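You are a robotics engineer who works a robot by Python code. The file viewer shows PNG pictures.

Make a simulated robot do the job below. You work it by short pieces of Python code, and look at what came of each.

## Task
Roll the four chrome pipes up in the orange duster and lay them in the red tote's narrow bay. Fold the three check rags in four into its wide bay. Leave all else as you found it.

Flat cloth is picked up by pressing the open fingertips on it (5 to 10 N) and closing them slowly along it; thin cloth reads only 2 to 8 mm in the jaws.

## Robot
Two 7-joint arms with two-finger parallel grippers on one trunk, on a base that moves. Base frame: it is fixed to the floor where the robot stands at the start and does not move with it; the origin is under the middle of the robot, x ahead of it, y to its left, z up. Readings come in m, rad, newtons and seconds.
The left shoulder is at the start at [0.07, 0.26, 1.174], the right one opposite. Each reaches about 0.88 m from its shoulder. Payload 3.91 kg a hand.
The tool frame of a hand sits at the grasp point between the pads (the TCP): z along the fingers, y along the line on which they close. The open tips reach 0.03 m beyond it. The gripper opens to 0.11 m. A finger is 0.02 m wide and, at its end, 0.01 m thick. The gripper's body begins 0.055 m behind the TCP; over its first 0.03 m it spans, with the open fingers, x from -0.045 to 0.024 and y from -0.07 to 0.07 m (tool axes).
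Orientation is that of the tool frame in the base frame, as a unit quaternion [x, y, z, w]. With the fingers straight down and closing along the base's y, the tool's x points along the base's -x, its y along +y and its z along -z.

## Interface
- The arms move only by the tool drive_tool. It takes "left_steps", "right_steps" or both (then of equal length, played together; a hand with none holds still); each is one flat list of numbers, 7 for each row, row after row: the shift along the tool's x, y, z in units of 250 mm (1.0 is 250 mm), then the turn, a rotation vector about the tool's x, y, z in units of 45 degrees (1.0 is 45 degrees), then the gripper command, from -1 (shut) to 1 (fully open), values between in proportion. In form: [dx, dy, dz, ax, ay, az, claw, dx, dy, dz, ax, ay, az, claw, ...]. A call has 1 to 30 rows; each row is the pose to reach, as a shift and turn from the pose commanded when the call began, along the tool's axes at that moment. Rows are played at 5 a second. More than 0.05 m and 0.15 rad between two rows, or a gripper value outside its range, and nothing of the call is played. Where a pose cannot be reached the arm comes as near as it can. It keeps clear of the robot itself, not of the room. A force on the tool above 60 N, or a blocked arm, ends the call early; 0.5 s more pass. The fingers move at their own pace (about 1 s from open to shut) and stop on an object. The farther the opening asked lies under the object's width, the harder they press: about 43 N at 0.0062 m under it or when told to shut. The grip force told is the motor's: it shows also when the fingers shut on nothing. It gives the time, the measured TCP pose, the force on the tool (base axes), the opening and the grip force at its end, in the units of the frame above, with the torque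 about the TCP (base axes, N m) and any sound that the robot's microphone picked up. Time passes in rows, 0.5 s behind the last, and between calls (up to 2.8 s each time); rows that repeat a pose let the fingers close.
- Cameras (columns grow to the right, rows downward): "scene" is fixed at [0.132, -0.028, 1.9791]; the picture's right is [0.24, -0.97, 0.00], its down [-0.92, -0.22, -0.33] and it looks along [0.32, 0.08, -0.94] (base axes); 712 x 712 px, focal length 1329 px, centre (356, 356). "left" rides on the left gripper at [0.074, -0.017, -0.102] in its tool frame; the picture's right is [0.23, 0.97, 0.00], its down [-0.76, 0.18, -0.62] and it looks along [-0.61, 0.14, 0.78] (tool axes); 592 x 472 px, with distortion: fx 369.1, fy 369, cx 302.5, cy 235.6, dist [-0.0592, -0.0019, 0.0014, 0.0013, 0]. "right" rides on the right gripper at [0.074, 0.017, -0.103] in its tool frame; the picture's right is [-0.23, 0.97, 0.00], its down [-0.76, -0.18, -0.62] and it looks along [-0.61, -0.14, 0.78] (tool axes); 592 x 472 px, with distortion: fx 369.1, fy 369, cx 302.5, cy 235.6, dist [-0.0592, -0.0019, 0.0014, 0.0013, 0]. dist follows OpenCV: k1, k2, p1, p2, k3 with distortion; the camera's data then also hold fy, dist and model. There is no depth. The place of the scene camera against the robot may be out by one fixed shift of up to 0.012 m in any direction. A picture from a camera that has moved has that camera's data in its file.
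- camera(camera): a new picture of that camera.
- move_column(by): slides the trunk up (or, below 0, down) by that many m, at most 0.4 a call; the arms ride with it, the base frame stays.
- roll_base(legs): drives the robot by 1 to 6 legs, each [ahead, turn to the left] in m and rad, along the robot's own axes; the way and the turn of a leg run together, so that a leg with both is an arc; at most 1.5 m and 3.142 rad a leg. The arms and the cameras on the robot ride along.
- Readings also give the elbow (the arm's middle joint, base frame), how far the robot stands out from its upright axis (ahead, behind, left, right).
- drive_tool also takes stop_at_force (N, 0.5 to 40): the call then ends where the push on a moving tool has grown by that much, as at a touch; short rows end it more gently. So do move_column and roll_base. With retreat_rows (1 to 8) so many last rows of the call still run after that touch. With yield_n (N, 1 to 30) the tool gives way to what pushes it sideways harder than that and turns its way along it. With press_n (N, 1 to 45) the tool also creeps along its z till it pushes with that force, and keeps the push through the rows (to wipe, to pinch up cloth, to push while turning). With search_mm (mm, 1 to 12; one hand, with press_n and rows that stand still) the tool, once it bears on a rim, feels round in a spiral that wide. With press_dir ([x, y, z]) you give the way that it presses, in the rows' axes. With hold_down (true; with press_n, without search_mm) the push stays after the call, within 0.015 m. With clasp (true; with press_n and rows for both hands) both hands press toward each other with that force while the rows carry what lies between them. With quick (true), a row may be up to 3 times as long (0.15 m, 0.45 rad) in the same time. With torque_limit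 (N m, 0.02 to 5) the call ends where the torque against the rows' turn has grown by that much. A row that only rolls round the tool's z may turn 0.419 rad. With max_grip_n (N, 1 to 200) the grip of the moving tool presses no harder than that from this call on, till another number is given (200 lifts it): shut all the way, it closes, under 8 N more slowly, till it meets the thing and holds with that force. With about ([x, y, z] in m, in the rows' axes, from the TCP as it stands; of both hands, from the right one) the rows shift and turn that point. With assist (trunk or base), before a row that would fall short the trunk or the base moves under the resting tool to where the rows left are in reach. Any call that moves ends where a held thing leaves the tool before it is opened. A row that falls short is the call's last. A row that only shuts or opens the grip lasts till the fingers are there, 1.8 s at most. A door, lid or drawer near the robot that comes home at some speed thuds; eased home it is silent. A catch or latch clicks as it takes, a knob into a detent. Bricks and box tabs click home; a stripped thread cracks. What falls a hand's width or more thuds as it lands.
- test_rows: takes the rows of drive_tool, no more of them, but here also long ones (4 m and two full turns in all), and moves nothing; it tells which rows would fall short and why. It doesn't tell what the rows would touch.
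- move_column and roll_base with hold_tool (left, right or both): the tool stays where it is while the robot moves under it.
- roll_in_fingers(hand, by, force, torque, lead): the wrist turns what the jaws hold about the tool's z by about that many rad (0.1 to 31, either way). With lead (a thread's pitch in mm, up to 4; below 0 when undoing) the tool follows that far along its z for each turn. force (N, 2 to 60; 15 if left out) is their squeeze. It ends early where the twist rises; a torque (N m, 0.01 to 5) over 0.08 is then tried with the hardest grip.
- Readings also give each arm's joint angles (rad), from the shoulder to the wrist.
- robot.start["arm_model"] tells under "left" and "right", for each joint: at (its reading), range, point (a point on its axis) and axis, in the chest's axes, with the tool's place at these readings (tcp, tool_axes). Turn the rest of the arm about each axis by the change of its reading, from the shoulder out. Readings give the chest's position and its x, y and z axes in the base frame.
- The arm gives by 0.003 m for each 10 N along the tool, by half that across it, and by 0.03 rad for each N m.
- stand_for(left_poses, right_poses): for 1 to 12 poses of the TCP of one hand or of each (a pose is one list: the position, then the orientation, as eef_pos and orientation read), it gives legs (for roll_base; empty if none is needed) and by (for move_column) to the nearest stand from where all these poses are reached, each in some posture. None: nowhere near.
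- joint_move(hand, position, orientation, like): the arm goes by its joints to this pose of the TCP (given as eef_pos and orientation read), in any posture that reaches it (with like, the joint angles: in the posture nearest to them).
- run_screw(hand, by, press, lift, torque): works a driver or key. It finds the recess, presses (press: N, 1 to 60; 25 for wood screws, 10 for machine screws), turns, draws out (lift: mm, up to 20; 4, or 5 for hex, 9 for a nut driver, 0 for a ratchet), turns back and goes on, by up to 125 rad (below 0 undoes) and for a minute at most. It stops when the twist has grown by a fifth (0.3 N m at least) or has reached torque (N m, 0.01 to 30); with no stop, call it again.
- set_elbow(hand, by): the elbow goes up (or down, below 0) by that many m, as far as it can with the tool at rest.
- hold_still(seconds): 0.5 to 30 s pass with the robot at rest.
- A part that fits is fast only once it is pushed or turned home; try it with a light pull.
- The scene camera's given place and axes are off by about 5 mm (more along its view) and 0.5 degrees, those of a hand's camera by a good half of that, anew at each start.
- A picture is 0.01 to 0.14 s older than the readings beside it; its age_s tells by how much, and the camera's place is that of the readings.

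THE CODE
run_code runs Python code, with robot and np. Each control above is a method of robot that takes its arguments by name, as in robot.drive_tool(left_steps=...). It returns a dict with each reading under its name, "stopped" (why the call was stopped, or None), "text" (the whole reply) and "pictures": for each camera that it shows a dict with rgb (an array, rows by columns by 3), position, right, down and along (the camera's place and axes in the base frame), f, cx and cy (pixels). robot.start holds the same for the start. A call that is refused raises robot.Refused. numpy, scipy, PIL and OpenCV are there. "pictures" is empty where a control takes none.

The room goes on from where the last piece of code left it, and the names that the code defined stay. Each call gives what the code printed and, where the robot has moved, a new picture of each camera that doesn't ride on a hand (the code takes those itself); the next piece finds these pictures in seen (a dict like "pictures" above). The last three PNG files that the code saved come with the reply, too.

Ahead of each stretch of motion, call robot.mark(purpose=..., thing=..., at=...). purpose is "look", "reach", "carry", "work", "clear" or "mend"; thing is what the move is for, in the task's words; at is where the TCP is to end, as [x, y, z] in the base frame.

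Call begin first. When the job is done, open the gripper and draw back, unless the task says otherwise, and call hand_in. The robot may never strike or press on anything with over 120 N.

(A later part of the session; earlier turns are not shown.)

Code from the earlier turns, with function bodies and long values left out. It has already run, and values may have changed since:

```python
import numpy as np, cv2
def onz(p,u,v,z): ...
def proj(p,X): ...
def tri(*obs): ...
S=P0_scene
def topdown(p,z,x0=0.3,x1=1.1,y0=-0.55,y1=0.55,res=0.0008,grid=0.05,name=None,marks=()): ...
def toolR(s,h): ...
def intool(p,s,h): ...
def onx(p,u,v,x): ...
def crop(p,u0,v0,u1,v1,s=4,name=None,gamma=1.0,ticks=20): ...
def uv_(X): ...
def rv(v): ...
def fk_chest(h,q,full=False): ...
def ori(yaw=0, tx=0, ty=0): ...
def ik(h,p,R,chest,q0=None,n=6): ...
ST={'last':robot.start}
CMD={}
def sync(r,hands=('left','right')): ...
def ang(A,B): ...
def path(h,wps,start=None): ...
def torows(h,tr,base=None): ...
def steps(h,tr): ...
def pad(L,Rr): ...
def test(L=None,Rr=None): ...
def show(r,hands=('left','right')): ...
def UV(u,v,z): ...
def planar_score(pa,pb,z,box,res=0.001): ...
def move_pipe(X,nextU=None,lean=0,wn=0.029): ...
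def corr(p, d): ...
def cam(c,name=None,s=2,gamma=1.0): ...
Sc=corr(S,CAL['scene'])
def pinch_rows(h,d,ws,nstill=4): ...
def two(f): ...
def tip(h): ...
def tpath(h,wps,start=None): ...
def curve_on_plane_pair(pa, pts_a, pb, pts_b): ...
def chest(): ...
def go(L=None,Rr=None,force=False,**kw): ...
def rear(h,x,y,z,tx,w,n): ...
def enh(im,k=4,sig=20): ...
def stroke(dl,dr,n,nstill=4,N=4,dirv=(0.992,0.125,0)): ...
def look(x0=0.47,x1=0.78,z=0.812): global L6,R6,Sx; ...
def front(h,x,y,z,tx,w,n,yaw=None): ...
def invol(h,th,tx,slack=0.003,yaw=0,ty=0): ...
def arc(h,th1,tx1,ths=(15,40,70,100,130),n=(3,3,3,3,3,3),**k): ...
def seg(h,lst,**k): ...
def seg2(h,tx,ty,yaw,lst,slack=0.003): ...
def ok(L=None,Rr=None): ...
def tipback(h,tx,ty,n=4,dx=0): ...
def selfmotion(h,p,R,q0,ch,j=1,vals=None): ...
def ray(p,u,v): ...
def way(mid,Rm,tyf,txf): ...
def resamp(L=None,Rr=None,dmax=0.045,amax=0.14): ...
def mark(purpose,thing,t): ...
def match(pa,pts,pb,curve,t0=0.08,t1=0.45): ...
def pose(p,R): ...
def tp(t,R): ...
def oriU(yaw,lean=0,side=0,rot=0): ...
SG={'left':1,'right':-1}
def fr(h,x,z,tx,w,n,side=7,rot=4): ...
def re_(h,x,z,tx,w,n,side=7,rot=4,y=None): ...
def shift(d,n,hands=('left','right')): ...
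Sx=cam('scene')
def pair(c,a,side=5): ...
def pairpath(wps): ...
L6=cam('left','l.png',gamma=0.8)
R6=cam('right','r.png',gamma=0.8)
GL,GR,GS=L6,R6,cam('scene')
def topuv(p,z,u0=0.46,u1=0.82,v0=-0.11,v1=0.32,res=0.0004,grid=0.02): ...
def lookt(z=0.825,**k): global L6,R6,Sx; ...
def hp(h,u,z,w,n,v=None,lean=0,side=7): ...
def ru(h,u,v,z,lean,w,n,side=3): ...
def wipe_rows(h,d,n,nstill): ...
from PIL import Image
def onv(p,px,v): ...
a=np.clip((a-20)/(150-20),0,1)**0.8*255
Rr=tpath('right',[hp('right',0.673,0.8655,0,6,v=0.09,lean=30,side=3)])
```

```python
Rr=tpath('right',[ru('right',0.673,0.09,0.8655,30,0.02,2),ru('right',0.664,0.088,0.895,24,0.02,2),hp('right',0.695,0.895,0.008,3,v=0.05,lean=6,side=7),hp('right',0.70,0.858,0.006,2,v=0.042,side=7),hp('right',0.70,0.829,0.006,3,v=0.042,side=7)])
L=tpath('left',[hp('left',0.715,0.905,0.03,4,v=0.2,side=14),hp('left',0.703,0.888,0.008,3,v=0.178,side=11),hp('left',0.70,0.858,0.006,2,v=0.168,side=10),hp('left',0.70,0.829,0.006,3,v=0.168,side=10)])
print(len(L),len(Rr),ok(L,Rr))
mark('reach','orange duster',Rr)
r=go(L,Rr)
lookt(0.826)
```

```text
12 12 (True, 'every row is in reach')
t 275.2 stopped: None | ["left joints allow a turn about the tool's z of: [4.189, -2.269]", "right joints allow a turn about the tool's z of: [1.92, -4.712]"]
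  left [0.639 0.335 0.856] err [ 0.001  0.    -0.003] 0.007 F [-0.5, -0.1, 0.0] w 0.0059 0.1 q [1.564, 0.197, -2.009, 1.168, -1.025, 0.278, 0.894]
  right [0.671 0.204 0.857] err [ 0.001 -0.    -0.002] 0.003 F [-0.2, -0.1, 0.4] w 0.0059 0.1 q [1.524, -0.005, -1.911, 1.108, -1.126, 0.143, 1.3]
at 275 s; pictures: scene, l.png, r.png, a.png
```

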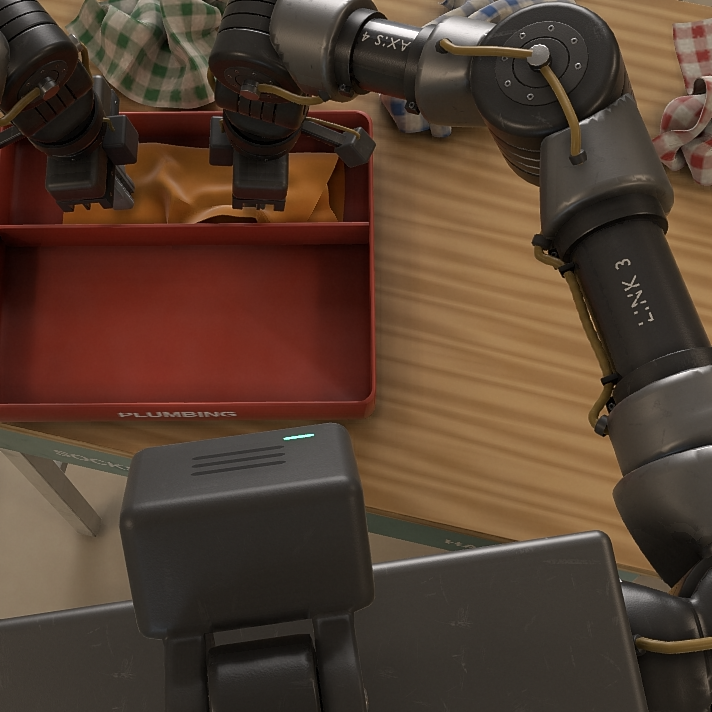

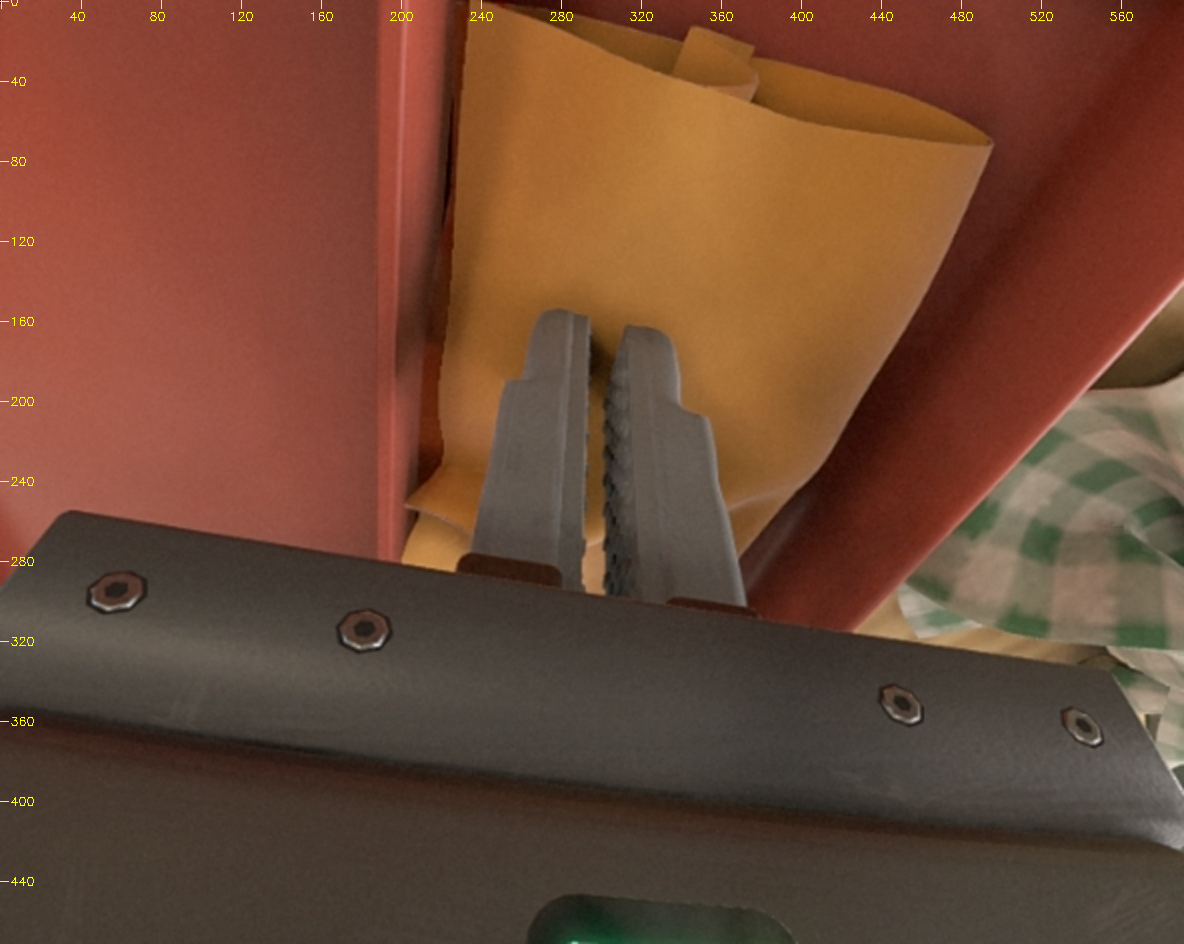

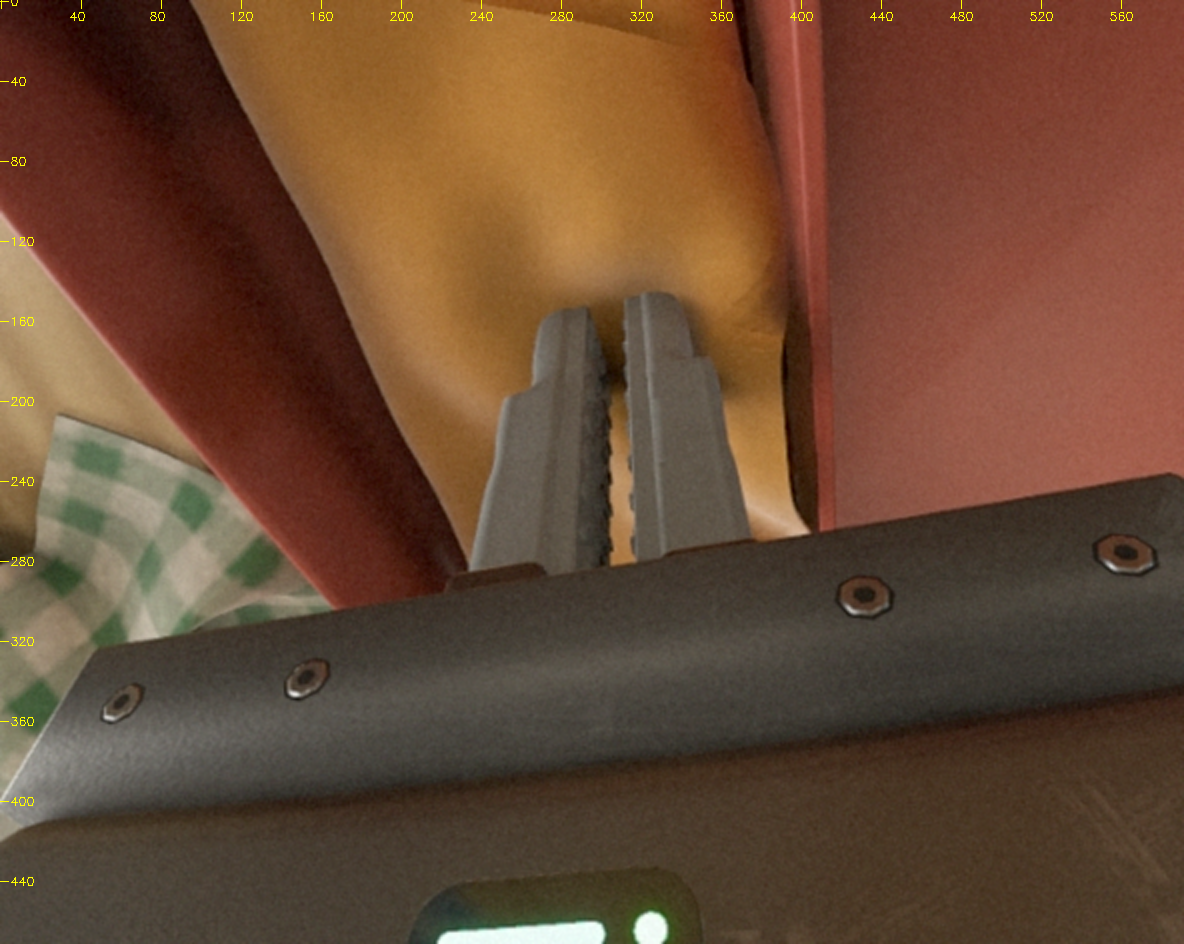

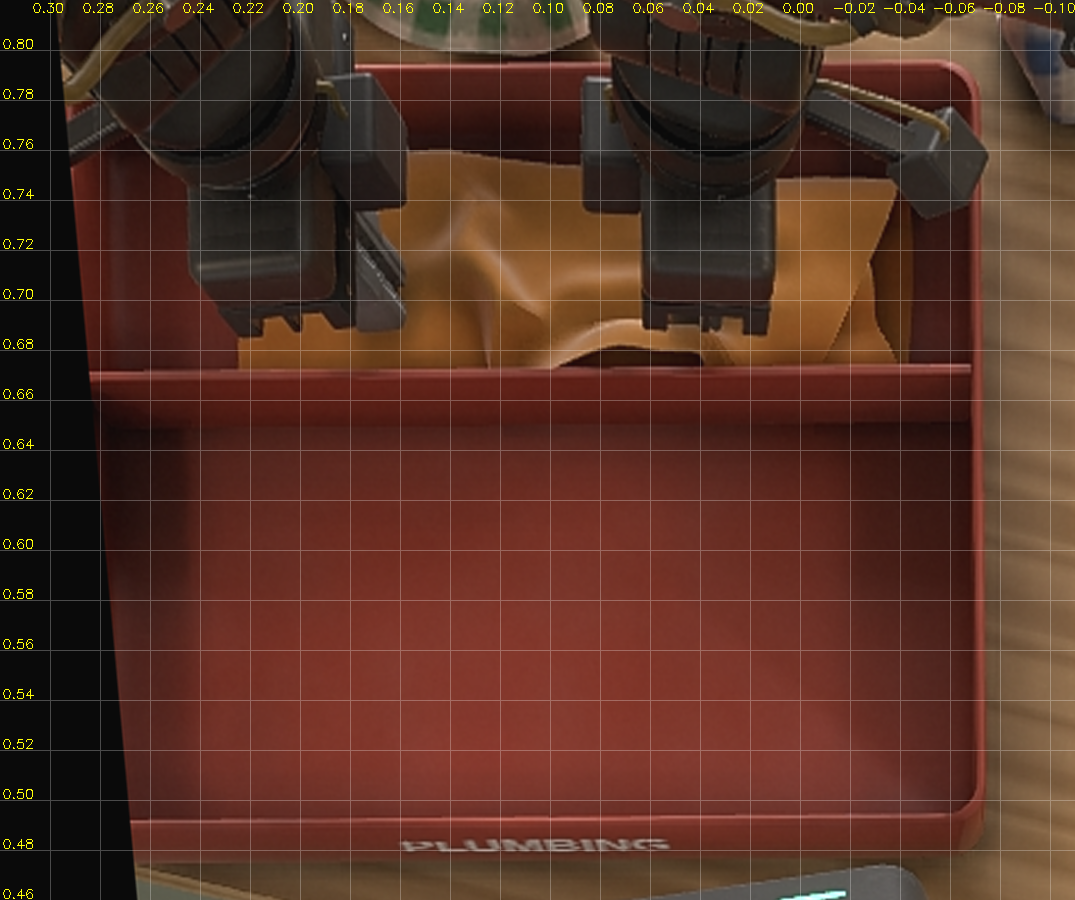

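```python
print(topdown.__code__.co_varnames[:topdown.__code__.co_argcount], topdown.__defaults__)
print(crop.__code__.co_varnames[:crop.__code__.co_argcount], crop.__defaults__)
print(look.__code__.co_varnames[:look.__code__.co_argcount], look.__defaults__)
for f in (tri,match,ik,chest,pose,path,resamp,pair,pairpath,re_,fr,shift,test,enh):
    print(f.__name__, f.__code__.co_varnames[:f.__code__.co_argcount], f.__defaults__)
Image.fromarray(GL['rgb']).resize((1184,944),Image.BICUBIC).save('l.png')
Image.fromarray(GR['rgb']).resize((1184,944),Image.BICUBIC).save('r.png')
Image.fromarray(S['rgb'] if isinstance(S,dict) else S).resize((1424,1424),Image.BICUBIC).crop((0,0,1424,700)).save('a.png')
print(ST['last']['text'])
```

```text
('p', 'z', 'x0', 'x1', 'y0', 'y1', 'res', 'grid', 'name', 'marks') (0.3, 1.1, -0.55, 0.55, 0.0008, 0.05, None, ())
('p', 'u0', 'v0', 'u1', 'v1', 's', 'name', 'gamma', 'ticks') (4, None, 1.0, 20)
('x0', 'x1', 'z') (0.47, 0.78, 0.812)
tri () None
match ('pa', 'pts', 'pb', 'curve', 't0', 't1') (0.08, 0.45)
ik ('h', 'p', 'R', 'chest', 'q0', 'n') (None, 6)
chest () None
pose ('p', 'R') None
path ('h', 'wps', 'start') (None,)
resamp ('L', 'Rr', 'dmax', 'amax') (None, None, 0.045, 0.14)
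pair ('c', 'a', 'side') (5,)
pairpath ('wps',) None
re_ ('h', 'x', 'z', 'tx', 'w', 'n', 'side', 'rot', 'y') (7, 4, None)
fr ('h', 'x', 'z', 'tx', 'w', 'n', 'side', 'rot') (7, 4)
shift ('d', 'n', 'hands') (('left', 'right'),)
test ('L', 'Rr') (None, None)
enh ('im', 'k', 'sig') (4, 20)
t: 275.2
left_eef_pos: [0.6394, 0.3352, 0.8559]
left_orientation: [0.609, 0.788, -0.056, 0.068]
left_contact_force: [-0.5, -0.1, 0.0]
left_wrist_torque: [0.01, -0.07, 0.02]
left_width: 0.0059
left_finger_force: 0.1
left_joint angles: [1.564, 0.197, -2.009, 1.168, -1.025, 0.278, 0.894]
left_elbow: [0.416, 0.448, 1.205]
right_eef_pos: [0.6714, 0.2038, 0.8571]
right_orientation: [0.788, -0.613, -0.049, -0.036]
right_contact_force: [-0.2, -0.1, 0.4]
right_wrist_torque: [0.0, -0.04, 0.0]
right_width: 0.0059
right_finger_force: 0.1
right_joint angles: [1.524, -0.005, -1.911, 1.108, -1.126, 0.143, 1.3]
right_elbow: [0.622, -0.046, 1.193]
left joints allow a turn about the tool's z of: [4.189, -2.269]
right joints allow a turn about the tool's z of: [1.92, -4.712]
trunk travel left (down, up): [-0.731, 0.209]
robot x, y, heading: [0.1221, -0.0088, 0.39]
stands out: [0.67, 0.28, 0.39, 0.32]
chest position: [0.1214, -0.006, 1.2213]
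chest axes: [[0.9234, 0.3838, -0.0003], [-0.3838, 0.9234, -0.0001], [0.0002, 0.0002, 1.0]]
at 275 s; pictures: l.png, r.png, a.png
```

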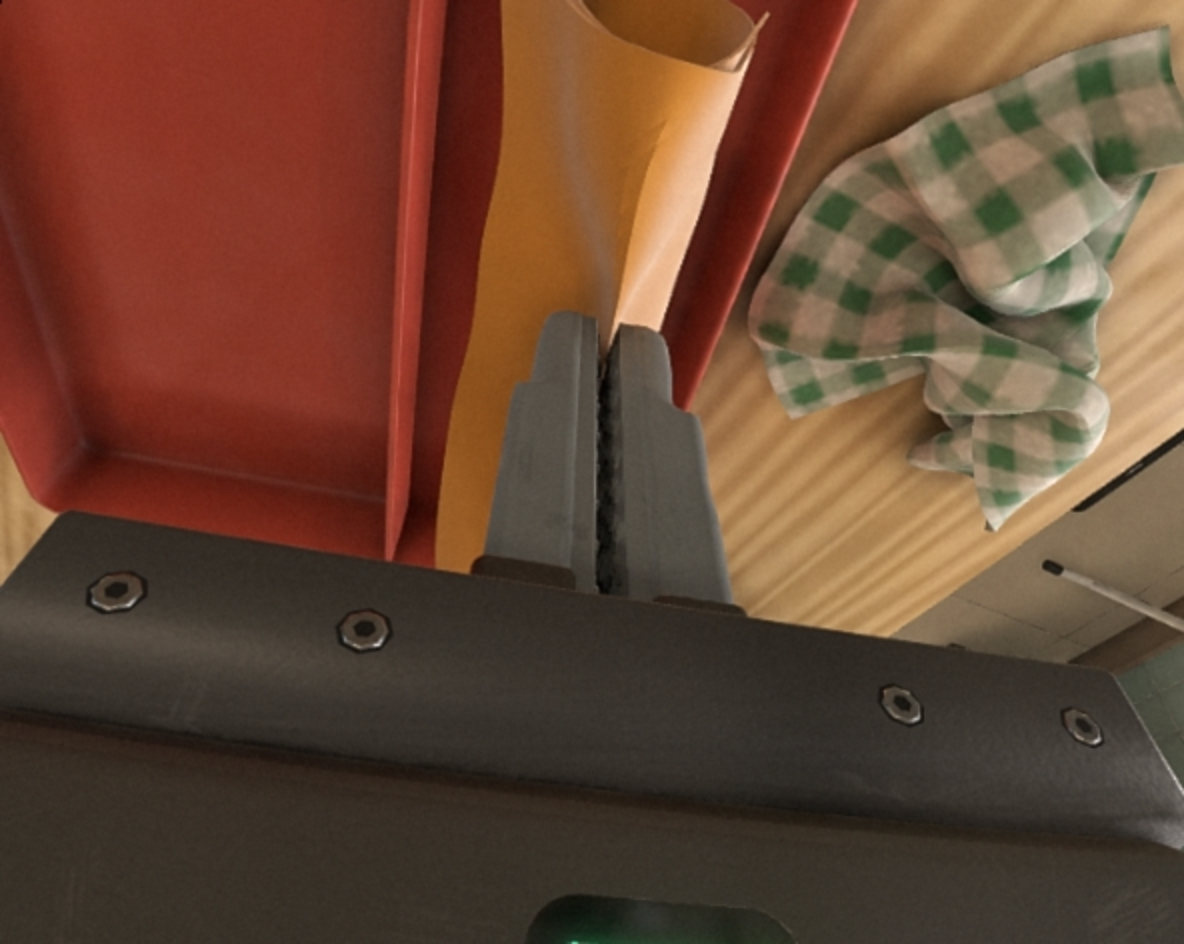

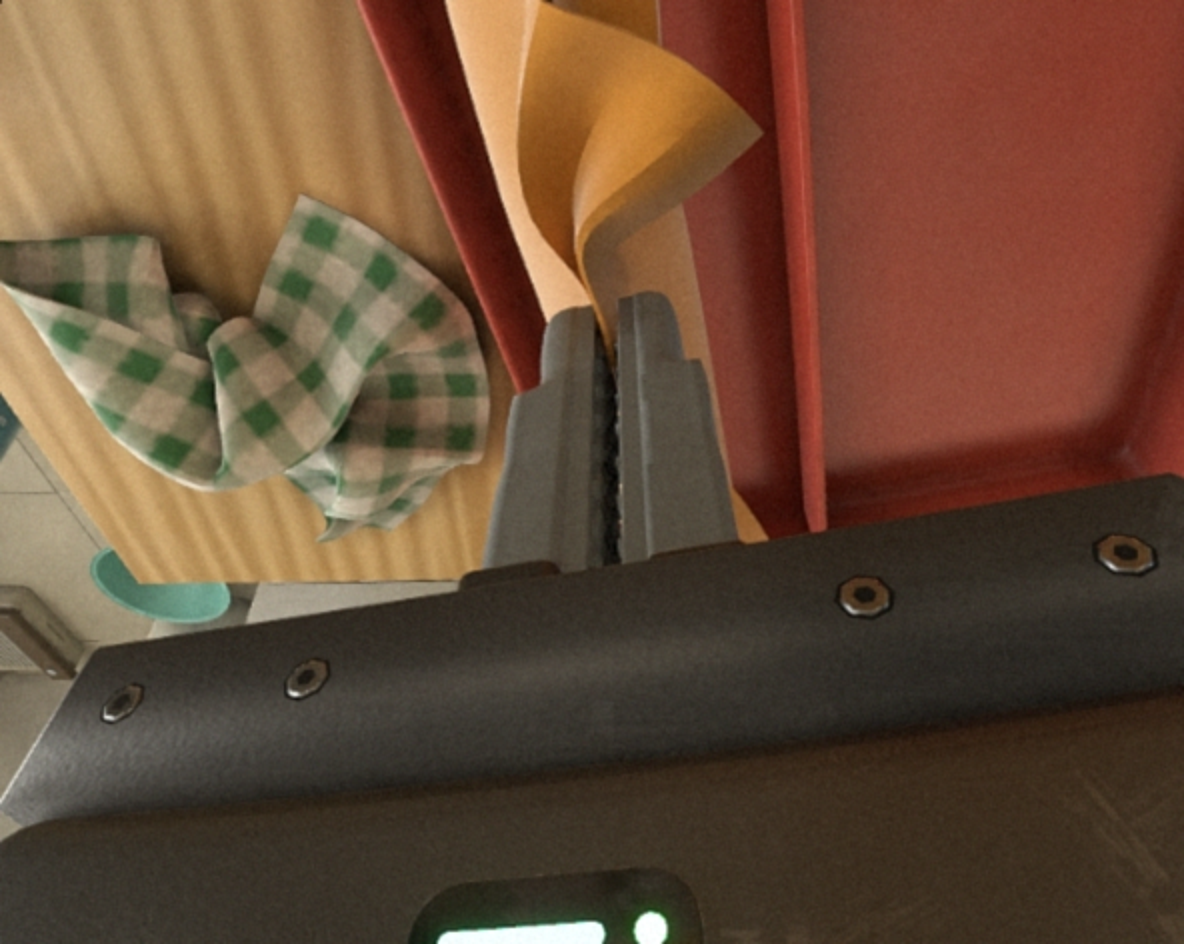

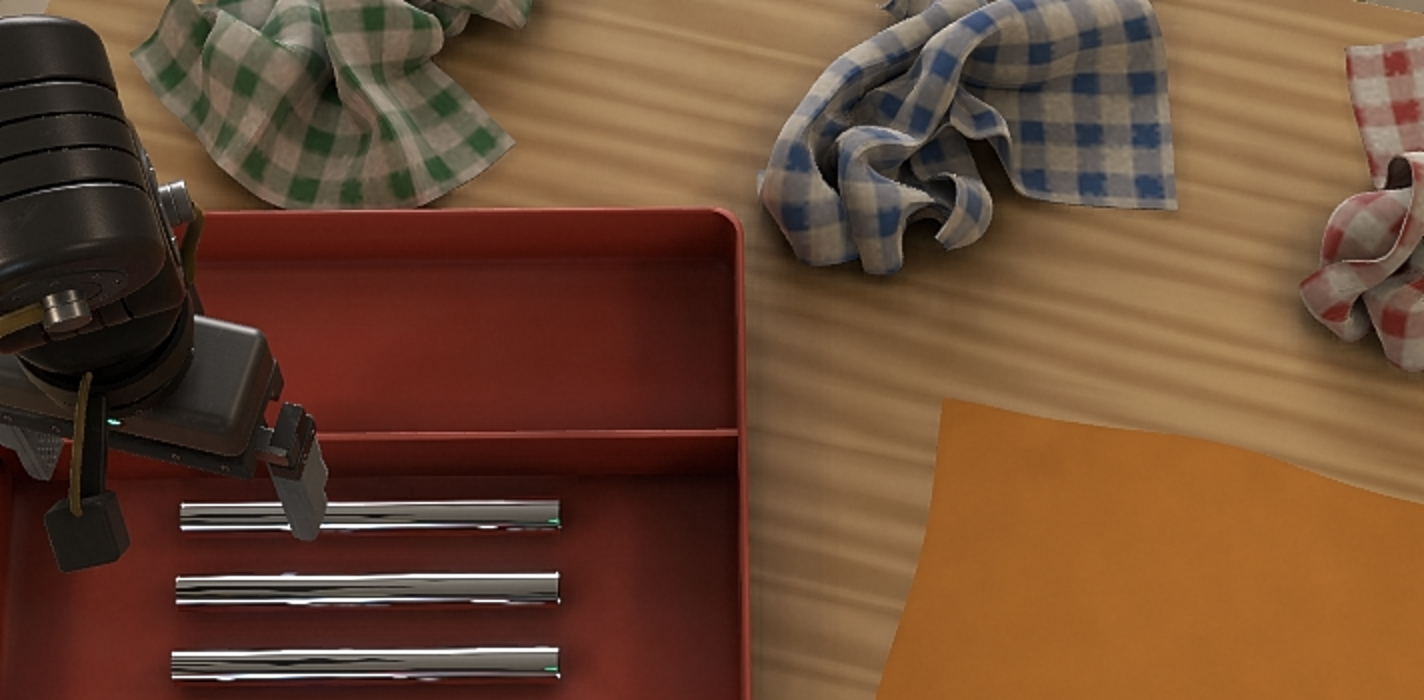

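```python
Kb=onz(S,1176/2,209/2,0.801); b1=onz(S,1030/2,199/2,0.801); b2=onz(S,1168/2,60/2,0.801)
Kc=onz(Sc,1176/2,209/2,0.801)
e1=(b1-Kb)/np.linalg.norm(b1-Kb); e2=(b2-Kb)/np.linalg.norm(b2-Kb)
print(Kb,Kc,e1,e2,np.degrees(np.arctan2(e2[1],e2[0])),np.degrees(np.arctan2(e1[1],e1[0]))-90)
print(Sx['position'],S['position'],Sc['position'])
print(oriU(-90,0,0,0),oriU(-90,20,0,0),oriU(-90,0,10,0),oriU(90,0,10,0),sep='\n')
print(CMD['right'][1])
from scipy.spatial.transform import Rotation as Rot
def RZ(a): return Rot.from_euler('z',a,degrees=True).as_matrix()
def Rh(h,az=0,lean=0,side=0):
    # jaws close along azimuth az; lean>0: fingers point forward (along az); side>0: fingers point toward the other hand; camera on the outer side
    s=SG[h]
    R0=np.array([[0,s,0],[s,0,0],[0,0,-1.]]).T
    Rs=Rot.from_euler('x',-s*side,degrees=True).as_matrix()
    Rl=Rot.from_euler('y',-lean,degrees=True).as_matrix()
    return RZ(az)@Rl@Rs@R0
print(Rh('right',13.8,0,7),Rh('left',13.8,0,10),CMD['left'][1],sep='\n')
```

```text
[ 0.853 -0.092  0.801] [ 0.862 -0.087  0.801] [-0.162  0.987  0.   ] [0.974 0.228 0.   ] 13.171824477259948 9.326312699089414
[ 0.136 -0.028  1.978] [ 0.132 -0.028  1.979] [ 0.136 -0.028  1.978]
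[[ 0. -1.  0.]
 [-1. -0.  0.]
 [ 0.  0. -1.]]
[[ 0.    -0.94   0.342]
 [-1.    -0.     0.   ]
 [ 0.    -0.342 -0.94 ]]
[[ 0.    -1.     0.   ]
 [-0.985 -0.     0.174]
 [-0.174 -0.    -0.985]]
[[ 0.     1.     0.   ]
 [ 0.985 -0.     0.174]
 [ 0.174 -0.    -0.985]]
[[ 0.245 -0.969 -0.03 ]
 [-0.962 -0.247  0.118]
 [-0.122 -0.    -0.993]]
[[ 0.237 -0.971 -0.029]
 [-0.964 -0.239  0.118]
 [-0.122  0.    -0.993]]
[[-0.235  0.971  0.041]
 [ 0.956  0.239 -0.169]
 [-0.174  0.    -0.985]]
[[-0.243  0.969  0.043]
 [ 0.954  0.247 -0.168]
 [-0.174  0.    -0.985]]
at 275 s; pictures: none, as the robot has not moved
```

```python
def W(h,p,az=0,lean=0,side=0,w=0,n=3): return (np.array(p,float),Rh(h,az,lean,side),w,n)
Pb=Kb+0.012*e1+0.025*e2
Rr=tpath('right',[hp('right',0.70,0.865,0.008,2,v=0.042,side=7),W('right',UV(0.73,0.0,0.915),13,2,5,0.02,2),W('right',[0.82,-0.01,0.915],12,2,2,0.036,4),W('right',[Pb[0],Pb[1],0.885],11,2,0,0.036,3),W('right',[Pb[0],Pb[1],0.85],11,2,0,0.036,2)])
L=tpath('left',[hp('left',0.70,0.865,0.008,2,v=0.173,side=10),W('left',UV(0.70,0.17,0.95),14,0,14,0.03,4),W('left',UV(0.68,0.15,1.0),10,0,25,0.05,7)])
print(len(L),len(Rr)); print(ok(L,Rr))
```

```text
13 13
(True, 'every row is in reach')
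at 275 s; pictures: scene
```

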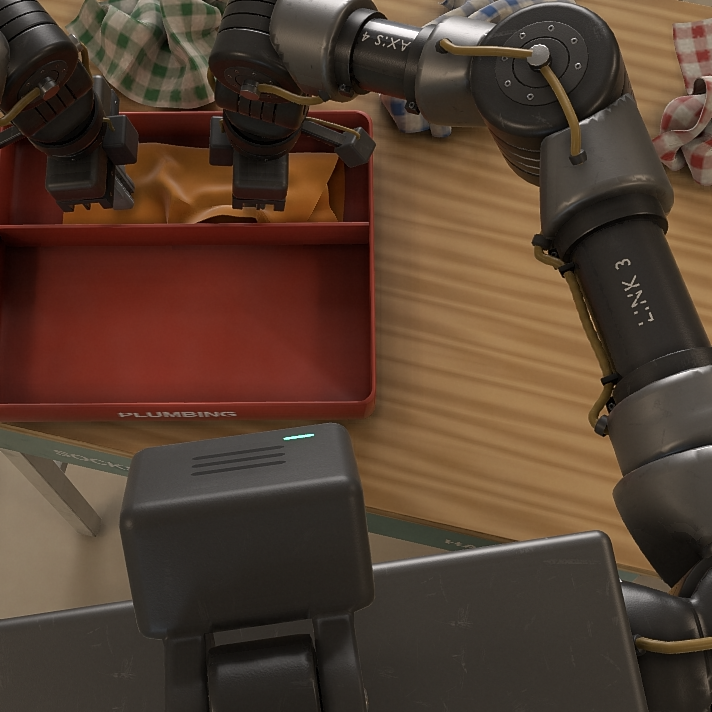

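```python
mark('reach','blue check rag',Rr)
r=go(L,Rr)
lookt(0.826)
```

```text
Traceback (most recent call last):
  File "code126", line 2, in <module>
    r=go(L,Rr)
  File "code29", line 8, in go
    s_=steps(h,t);assert kw.get('quick') or (s_[0]<=0.05 and s_[1]<=0.1501),(h,s_)
                         ^^^^^^^^^^^^^^^^^^^^^^^^^^^^^^^^^^^^^^^^^^^^^^^^^^
AssertionError: ('right', (np.float64(0.0615), np.float64(0.032)))
at 275 s; pictures: none, as the robot has not moved
```

```python
L,Rr=resamp(L,Rr); print(len(Rr))
mark('reach','blue check rag',Rr)
r=go(L,Rr)
lookt(0.826)
```

```text
14
t 278.6 stopped: None | ["left joints allow a turn about the tool's z of: [4.363, -2.269]", "right joints allow a turn about the tool's z of: [2.618, -4.014]"]
  left [0.623 0.32  1.025] err [ 0.001 -0.    -0.002] 0.001 F [-0.4, -0.4, -0.3] w 0.05 0.1 q [1.78, 0.391, -1.799, 1.407, -1.11, 0.506, 0.911]
  right [ 0.875 -0.075  0.879] err [-0.    -0.001 -0.001] 0.004 F [-0.1, 0.1, -0.3] w 0.036 0.0 q [1.607, 0.393, -2.135, 0.852, -1.129, 0.354, 0.744]
at 279 s; pictures: scene, l.png, r.png, a.png
```

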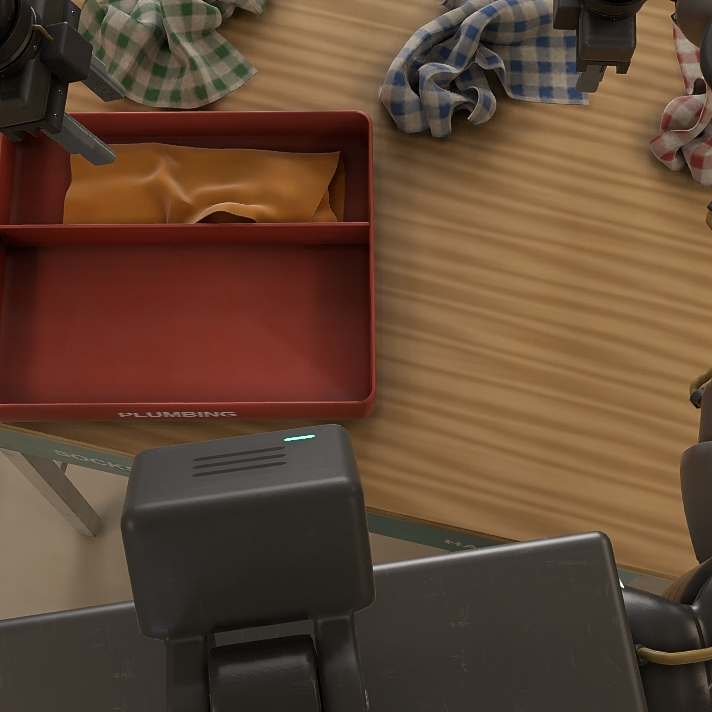

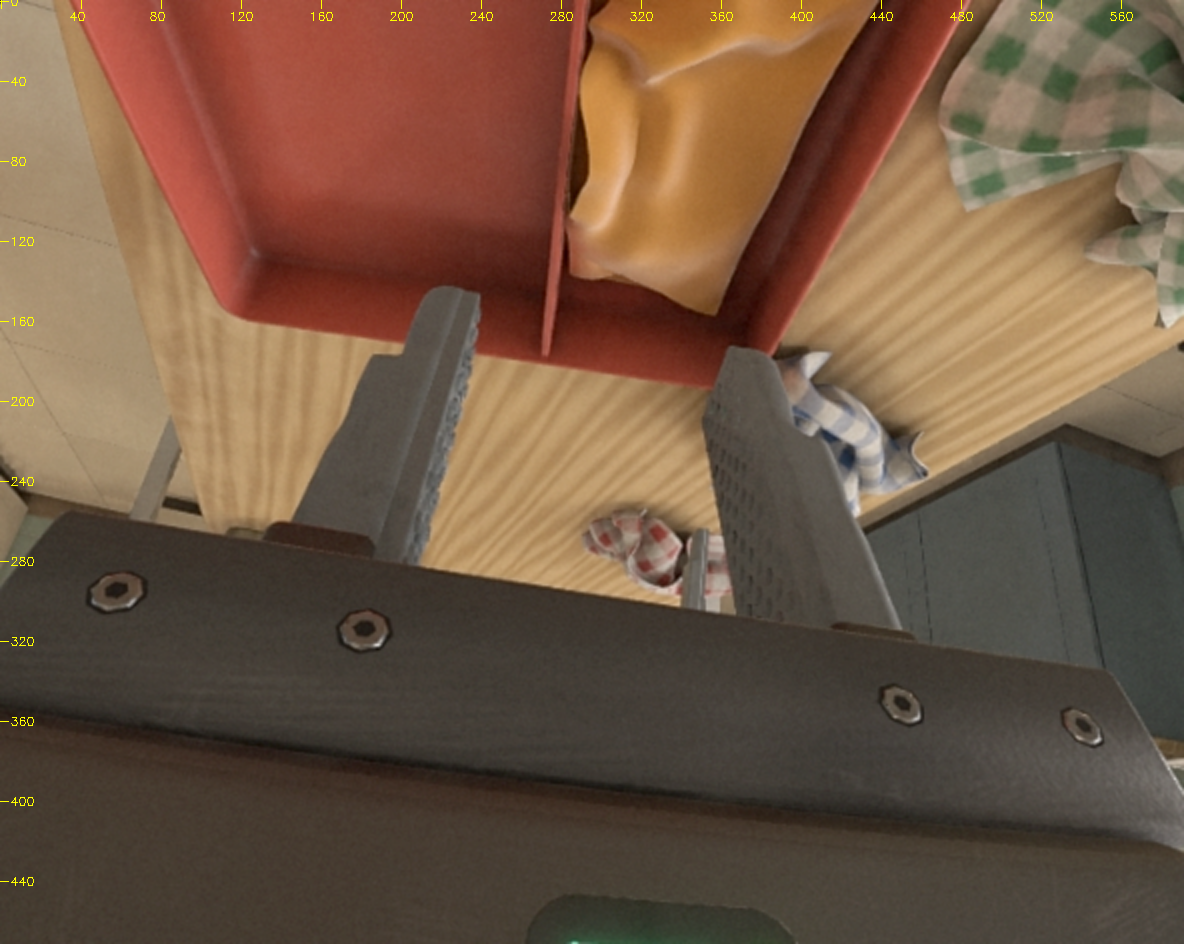

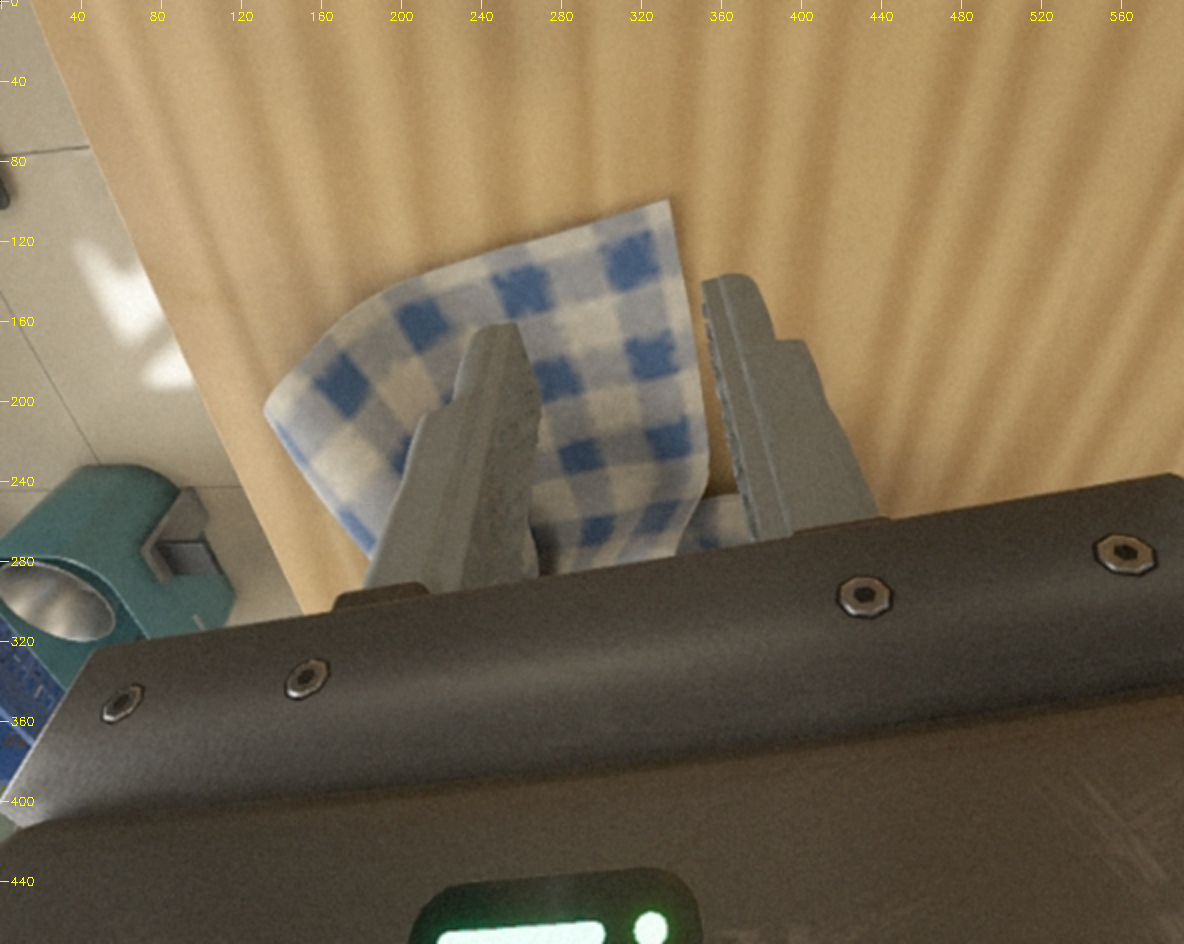

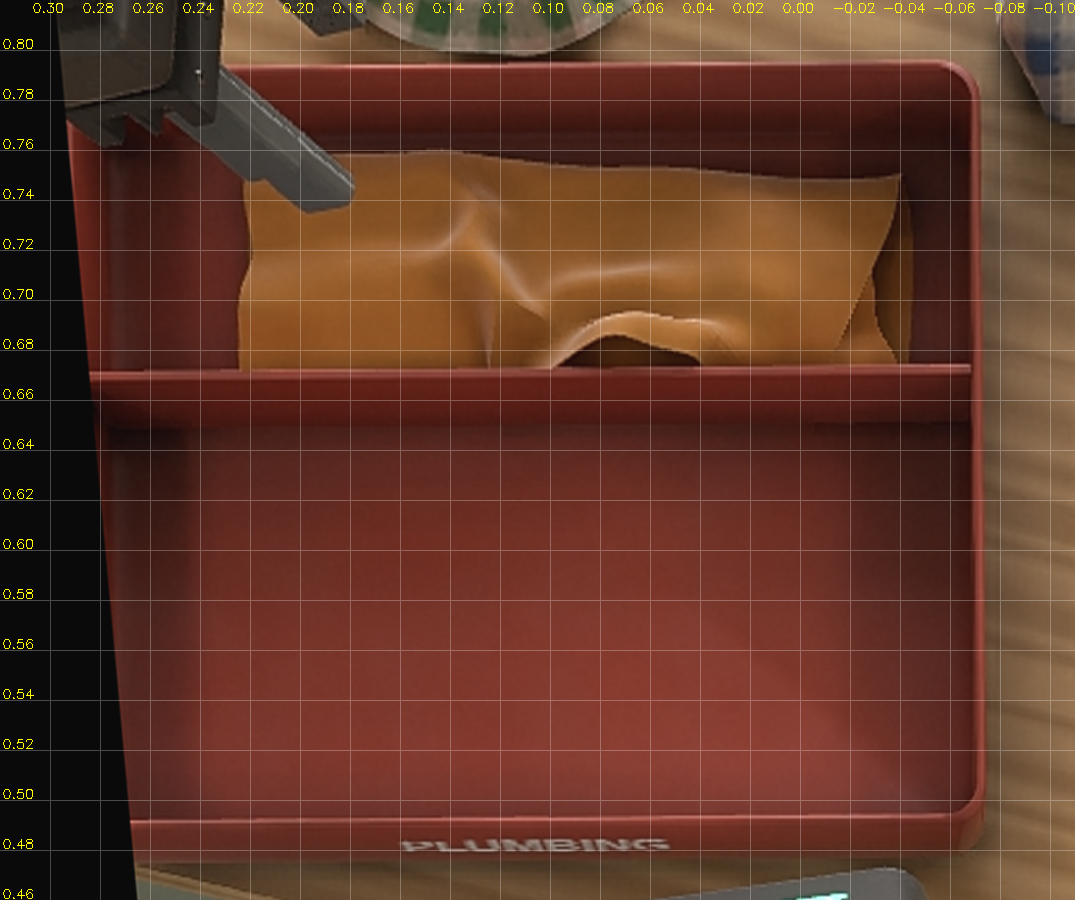

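```python
Sn=Sx
K=onz(R6,333.5,99.5,0.801); q1=onz(R6,353,225,0.801); q2=onz(R6,230,131,0.801)
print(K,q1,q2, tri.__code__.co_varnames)
Ks=onz(Sn,588,104.5,0.801); print(Ks)
e1=(q1-K)/np.linalg.norm(q1-K); e2=(q2-K)/np.linalg.norm(q2-K); print(e1,e2)
cs=[onz(R6,*p,0.801) for p in [(316,128),(326,178),(334,219),(261,144),(211,162),(278,189),(290,227)]]
print([np.linalg.norm(cs[a]-cs[b]).round(4) for a,b in [(0,1),(1,2),(0,3),(3,4),(3,5),(5,6)]], (cs[0]-K)@e1,(cs[0]-K)@e2)
print(tri((R6,333.5,99.5),(Sn,588,104.5)))
```

```text
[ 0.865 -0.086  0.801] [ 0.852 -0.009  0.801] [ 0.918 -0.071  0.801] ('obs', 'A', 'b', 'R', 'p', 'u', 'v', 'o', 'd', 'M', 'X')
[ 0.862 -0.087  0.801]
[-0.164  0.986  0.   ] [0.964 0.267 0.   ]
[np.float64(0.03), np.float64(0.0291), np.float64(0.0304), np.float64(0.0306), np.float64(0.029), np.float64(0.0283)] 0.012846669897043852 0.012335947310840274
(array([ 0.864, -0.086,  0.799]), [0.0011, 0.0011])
at 279 s; pictures: none, as the robot has not moved
```

```python
K=np.array([0.8645,-0.086,0.801])
Pb=K+0.0125*e1+0.026*e2
Rr=tpath('right',[W('right',[Pb[0],Pb[1],0.818],13,1,0,0.038,2),W('right',[Pb[0],Pb[1],0.804],13,1,0,0.038,2)])
print(ok(None,Rr))
mark('reach','blue check rag',Rr)
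r=go(None,Rr)
def prow(h,ws,nstill=3):
    p,R,w=CMD[h]; return [(p.copy(),R,w)]*nstill+[(p.copy(),R,x) for x in ws]
Rr=prow('right',[0.033,0.028,0.023,0.018,0.013,0,0])
mark('work','blue check rag',Rr)
r=go(None,Rr,press_n=6,max_grip_n=27); sync(r,('right',))
R6=cam('right','r.png')
```

```text
(True, 'every row is in reach')
t 279.9 stopped: None | ["right joints allow a turn about the tool's z of: [2.443, -3.84]"]
  right [ 0.887 -0.067  0.834] err [-0.  0. -0.] 0.009 F [-0.4, -0.1, -0.4] w 0.0391 0.1 q [1.484, 0.239, -2.272, 0.525, -1.061, 0.539, 0.641]
t 286.8 stopped: None | ["right joints allow a turn about the tool's z of: [2.443, -3.84]"]
  right [ 0.887 -0.068  0.832] err [-0.    -0.001 -0.002] 0.007 F [-1.1, -0.4, 6.4] w 0.0 1.8 q [1.471, 0.227, -2.297, 0.489, -1.051, 0.578, 0.634]
at 287 s; pictures: scene, r.png
```

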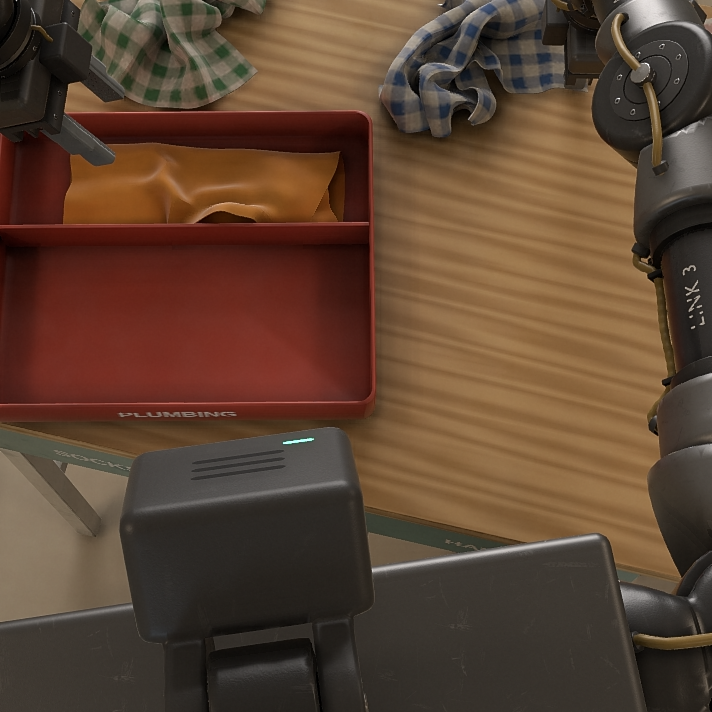

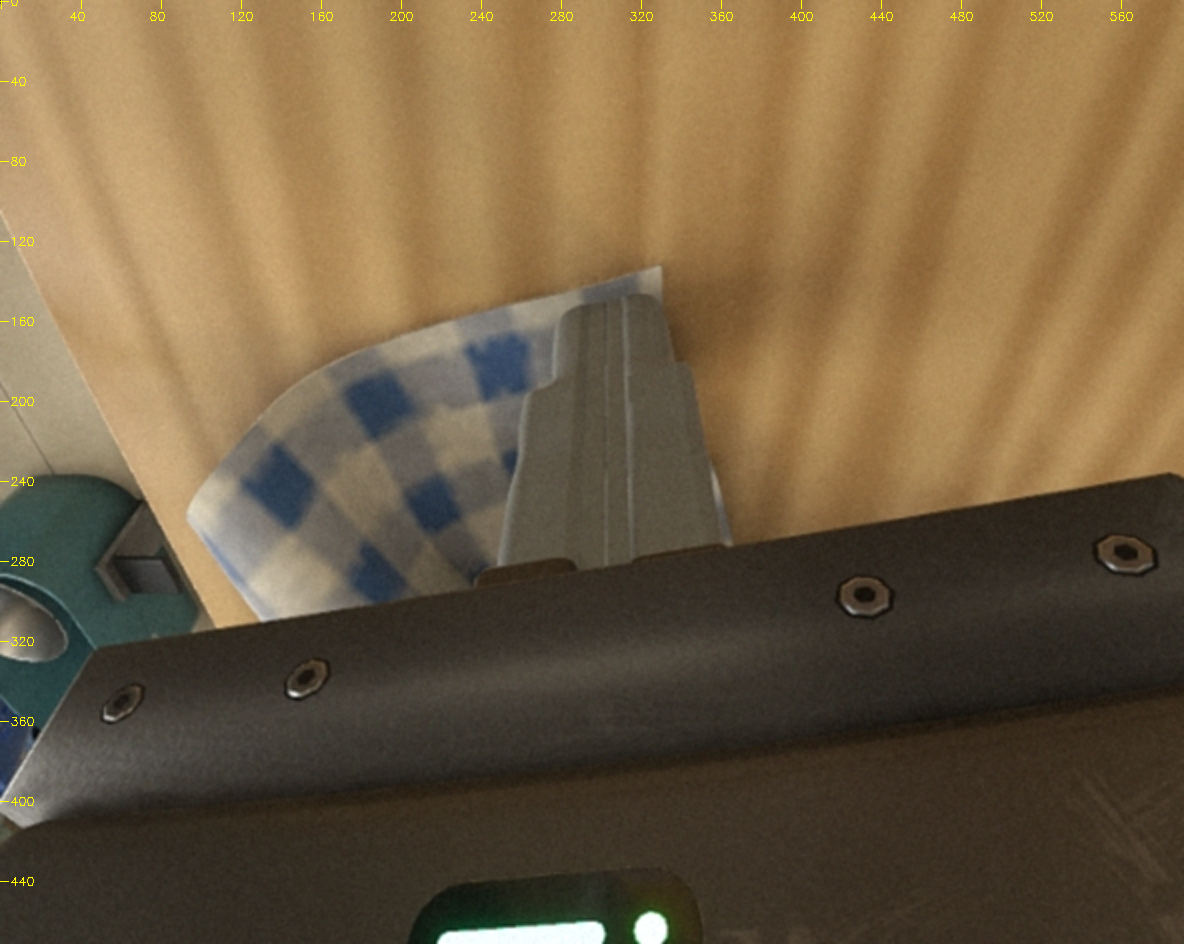

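```python
def Rm(h,r=None):
    r=r or ST['last']; return Rot.from_quat(r[h+'_orientation']).as_matrix()
print(Rm('right'), ST['last']['right_wrist_torque'])
print(onz(R6,330.5,133,0.801))
```

```text
[[ 0.219 -0.976  0.015]
 [-0.976 -0.219  0.006]
 [-0.003 -0.016 -1.   ]] [-0.08, -0.02, 0.01]
[ 0.88  -0.083  0.801]
at 287 s; pictures: none, as the robot has not moved
```

```python
t0=tip('right'); t1=t0-0.015*e2
Rr=tpath('right',[W('right',t1,13,1,0,0.04,4),W('right',t1,13,0,0,0.04,1)])
mark('mend','blue check rag',Rr)
r=go(None,Rr,press_n=5); sync(r,('right',))
print(Rm('right'),r['right_wrist_torque'])
R6=cam('right','r.png')
```

```text
t 288.3 stopped: None | ["right joints allow a turn about the tool's z of: [2.793, -3.84]"]
  right [ 0.874 -0.071  0.832] err [ 0.001  0.    -0.   ] 0.004 F [1.9, 0.2, 6.0] w 0.0394 0.1 q [1.496, 0.302, -2.183, 0.646, -1.093, 0.44, 0.644]
[[ 0.225 -0.974  0.004]
 [-0.974 -0.225 -0.001]
 [ 0.002 -0.004 -1.   ]] [-0.01, 0.02, 0.0]
at 288 s; pictures: scene, r.png
```

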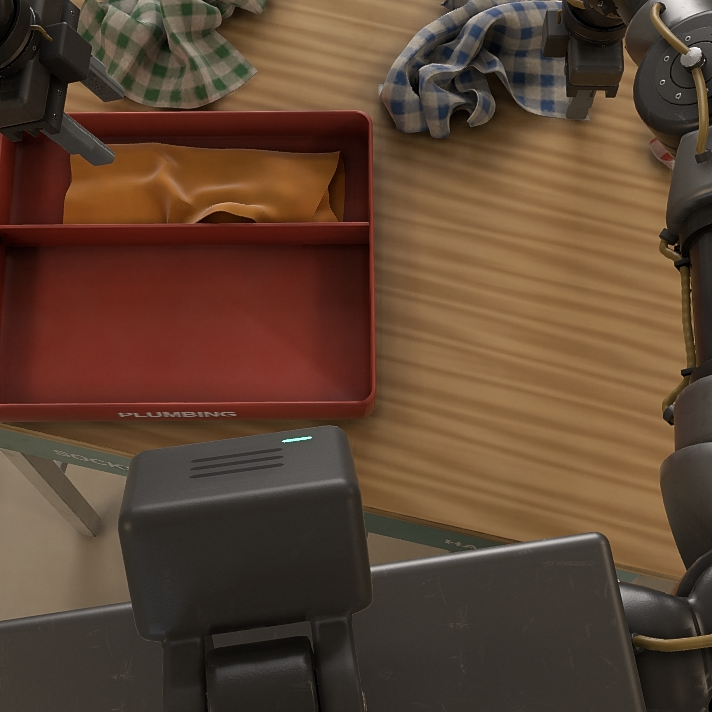

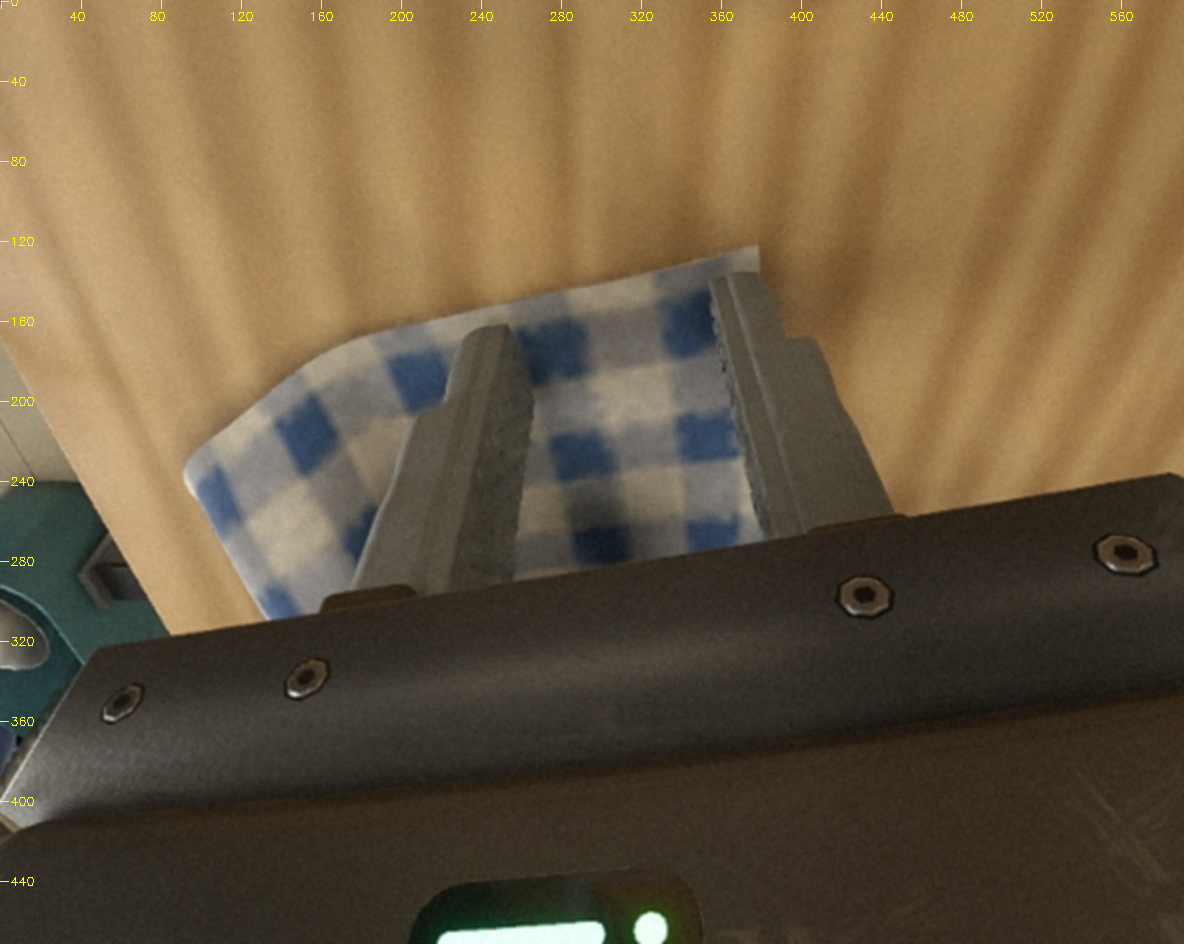

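```python
t1=tip('right')
Rr=tpath('right',[W('right',t1,13,-0.25,0,0.04,2)]); p,R,_=Rr[-1]
Rr+=[(p,R,x) for x in (0.033,0.026,0.019,0.012,0,0)]
mark('work','blue check rag',Rr)
r=go(None,Rr,press_n=7,max_grip_n=27); sync(r,('right',))
R6=cam('right','r.png')
```

```text
t 291.4 stopped: None | ["right joints allow a turn about the tool's z of: [2.618, -3.84]"]
  right [ 0.874 -0.071  0.832] err [-0.  0. -0.] 0.003 F [-1.4, 0.1, 8.2] w 0.002 26.0 q [1.489, 0.281, -2.206, 0.602, -1.1, 0.475, 0.628]
at 291 s; pictures: scene, r.png
```

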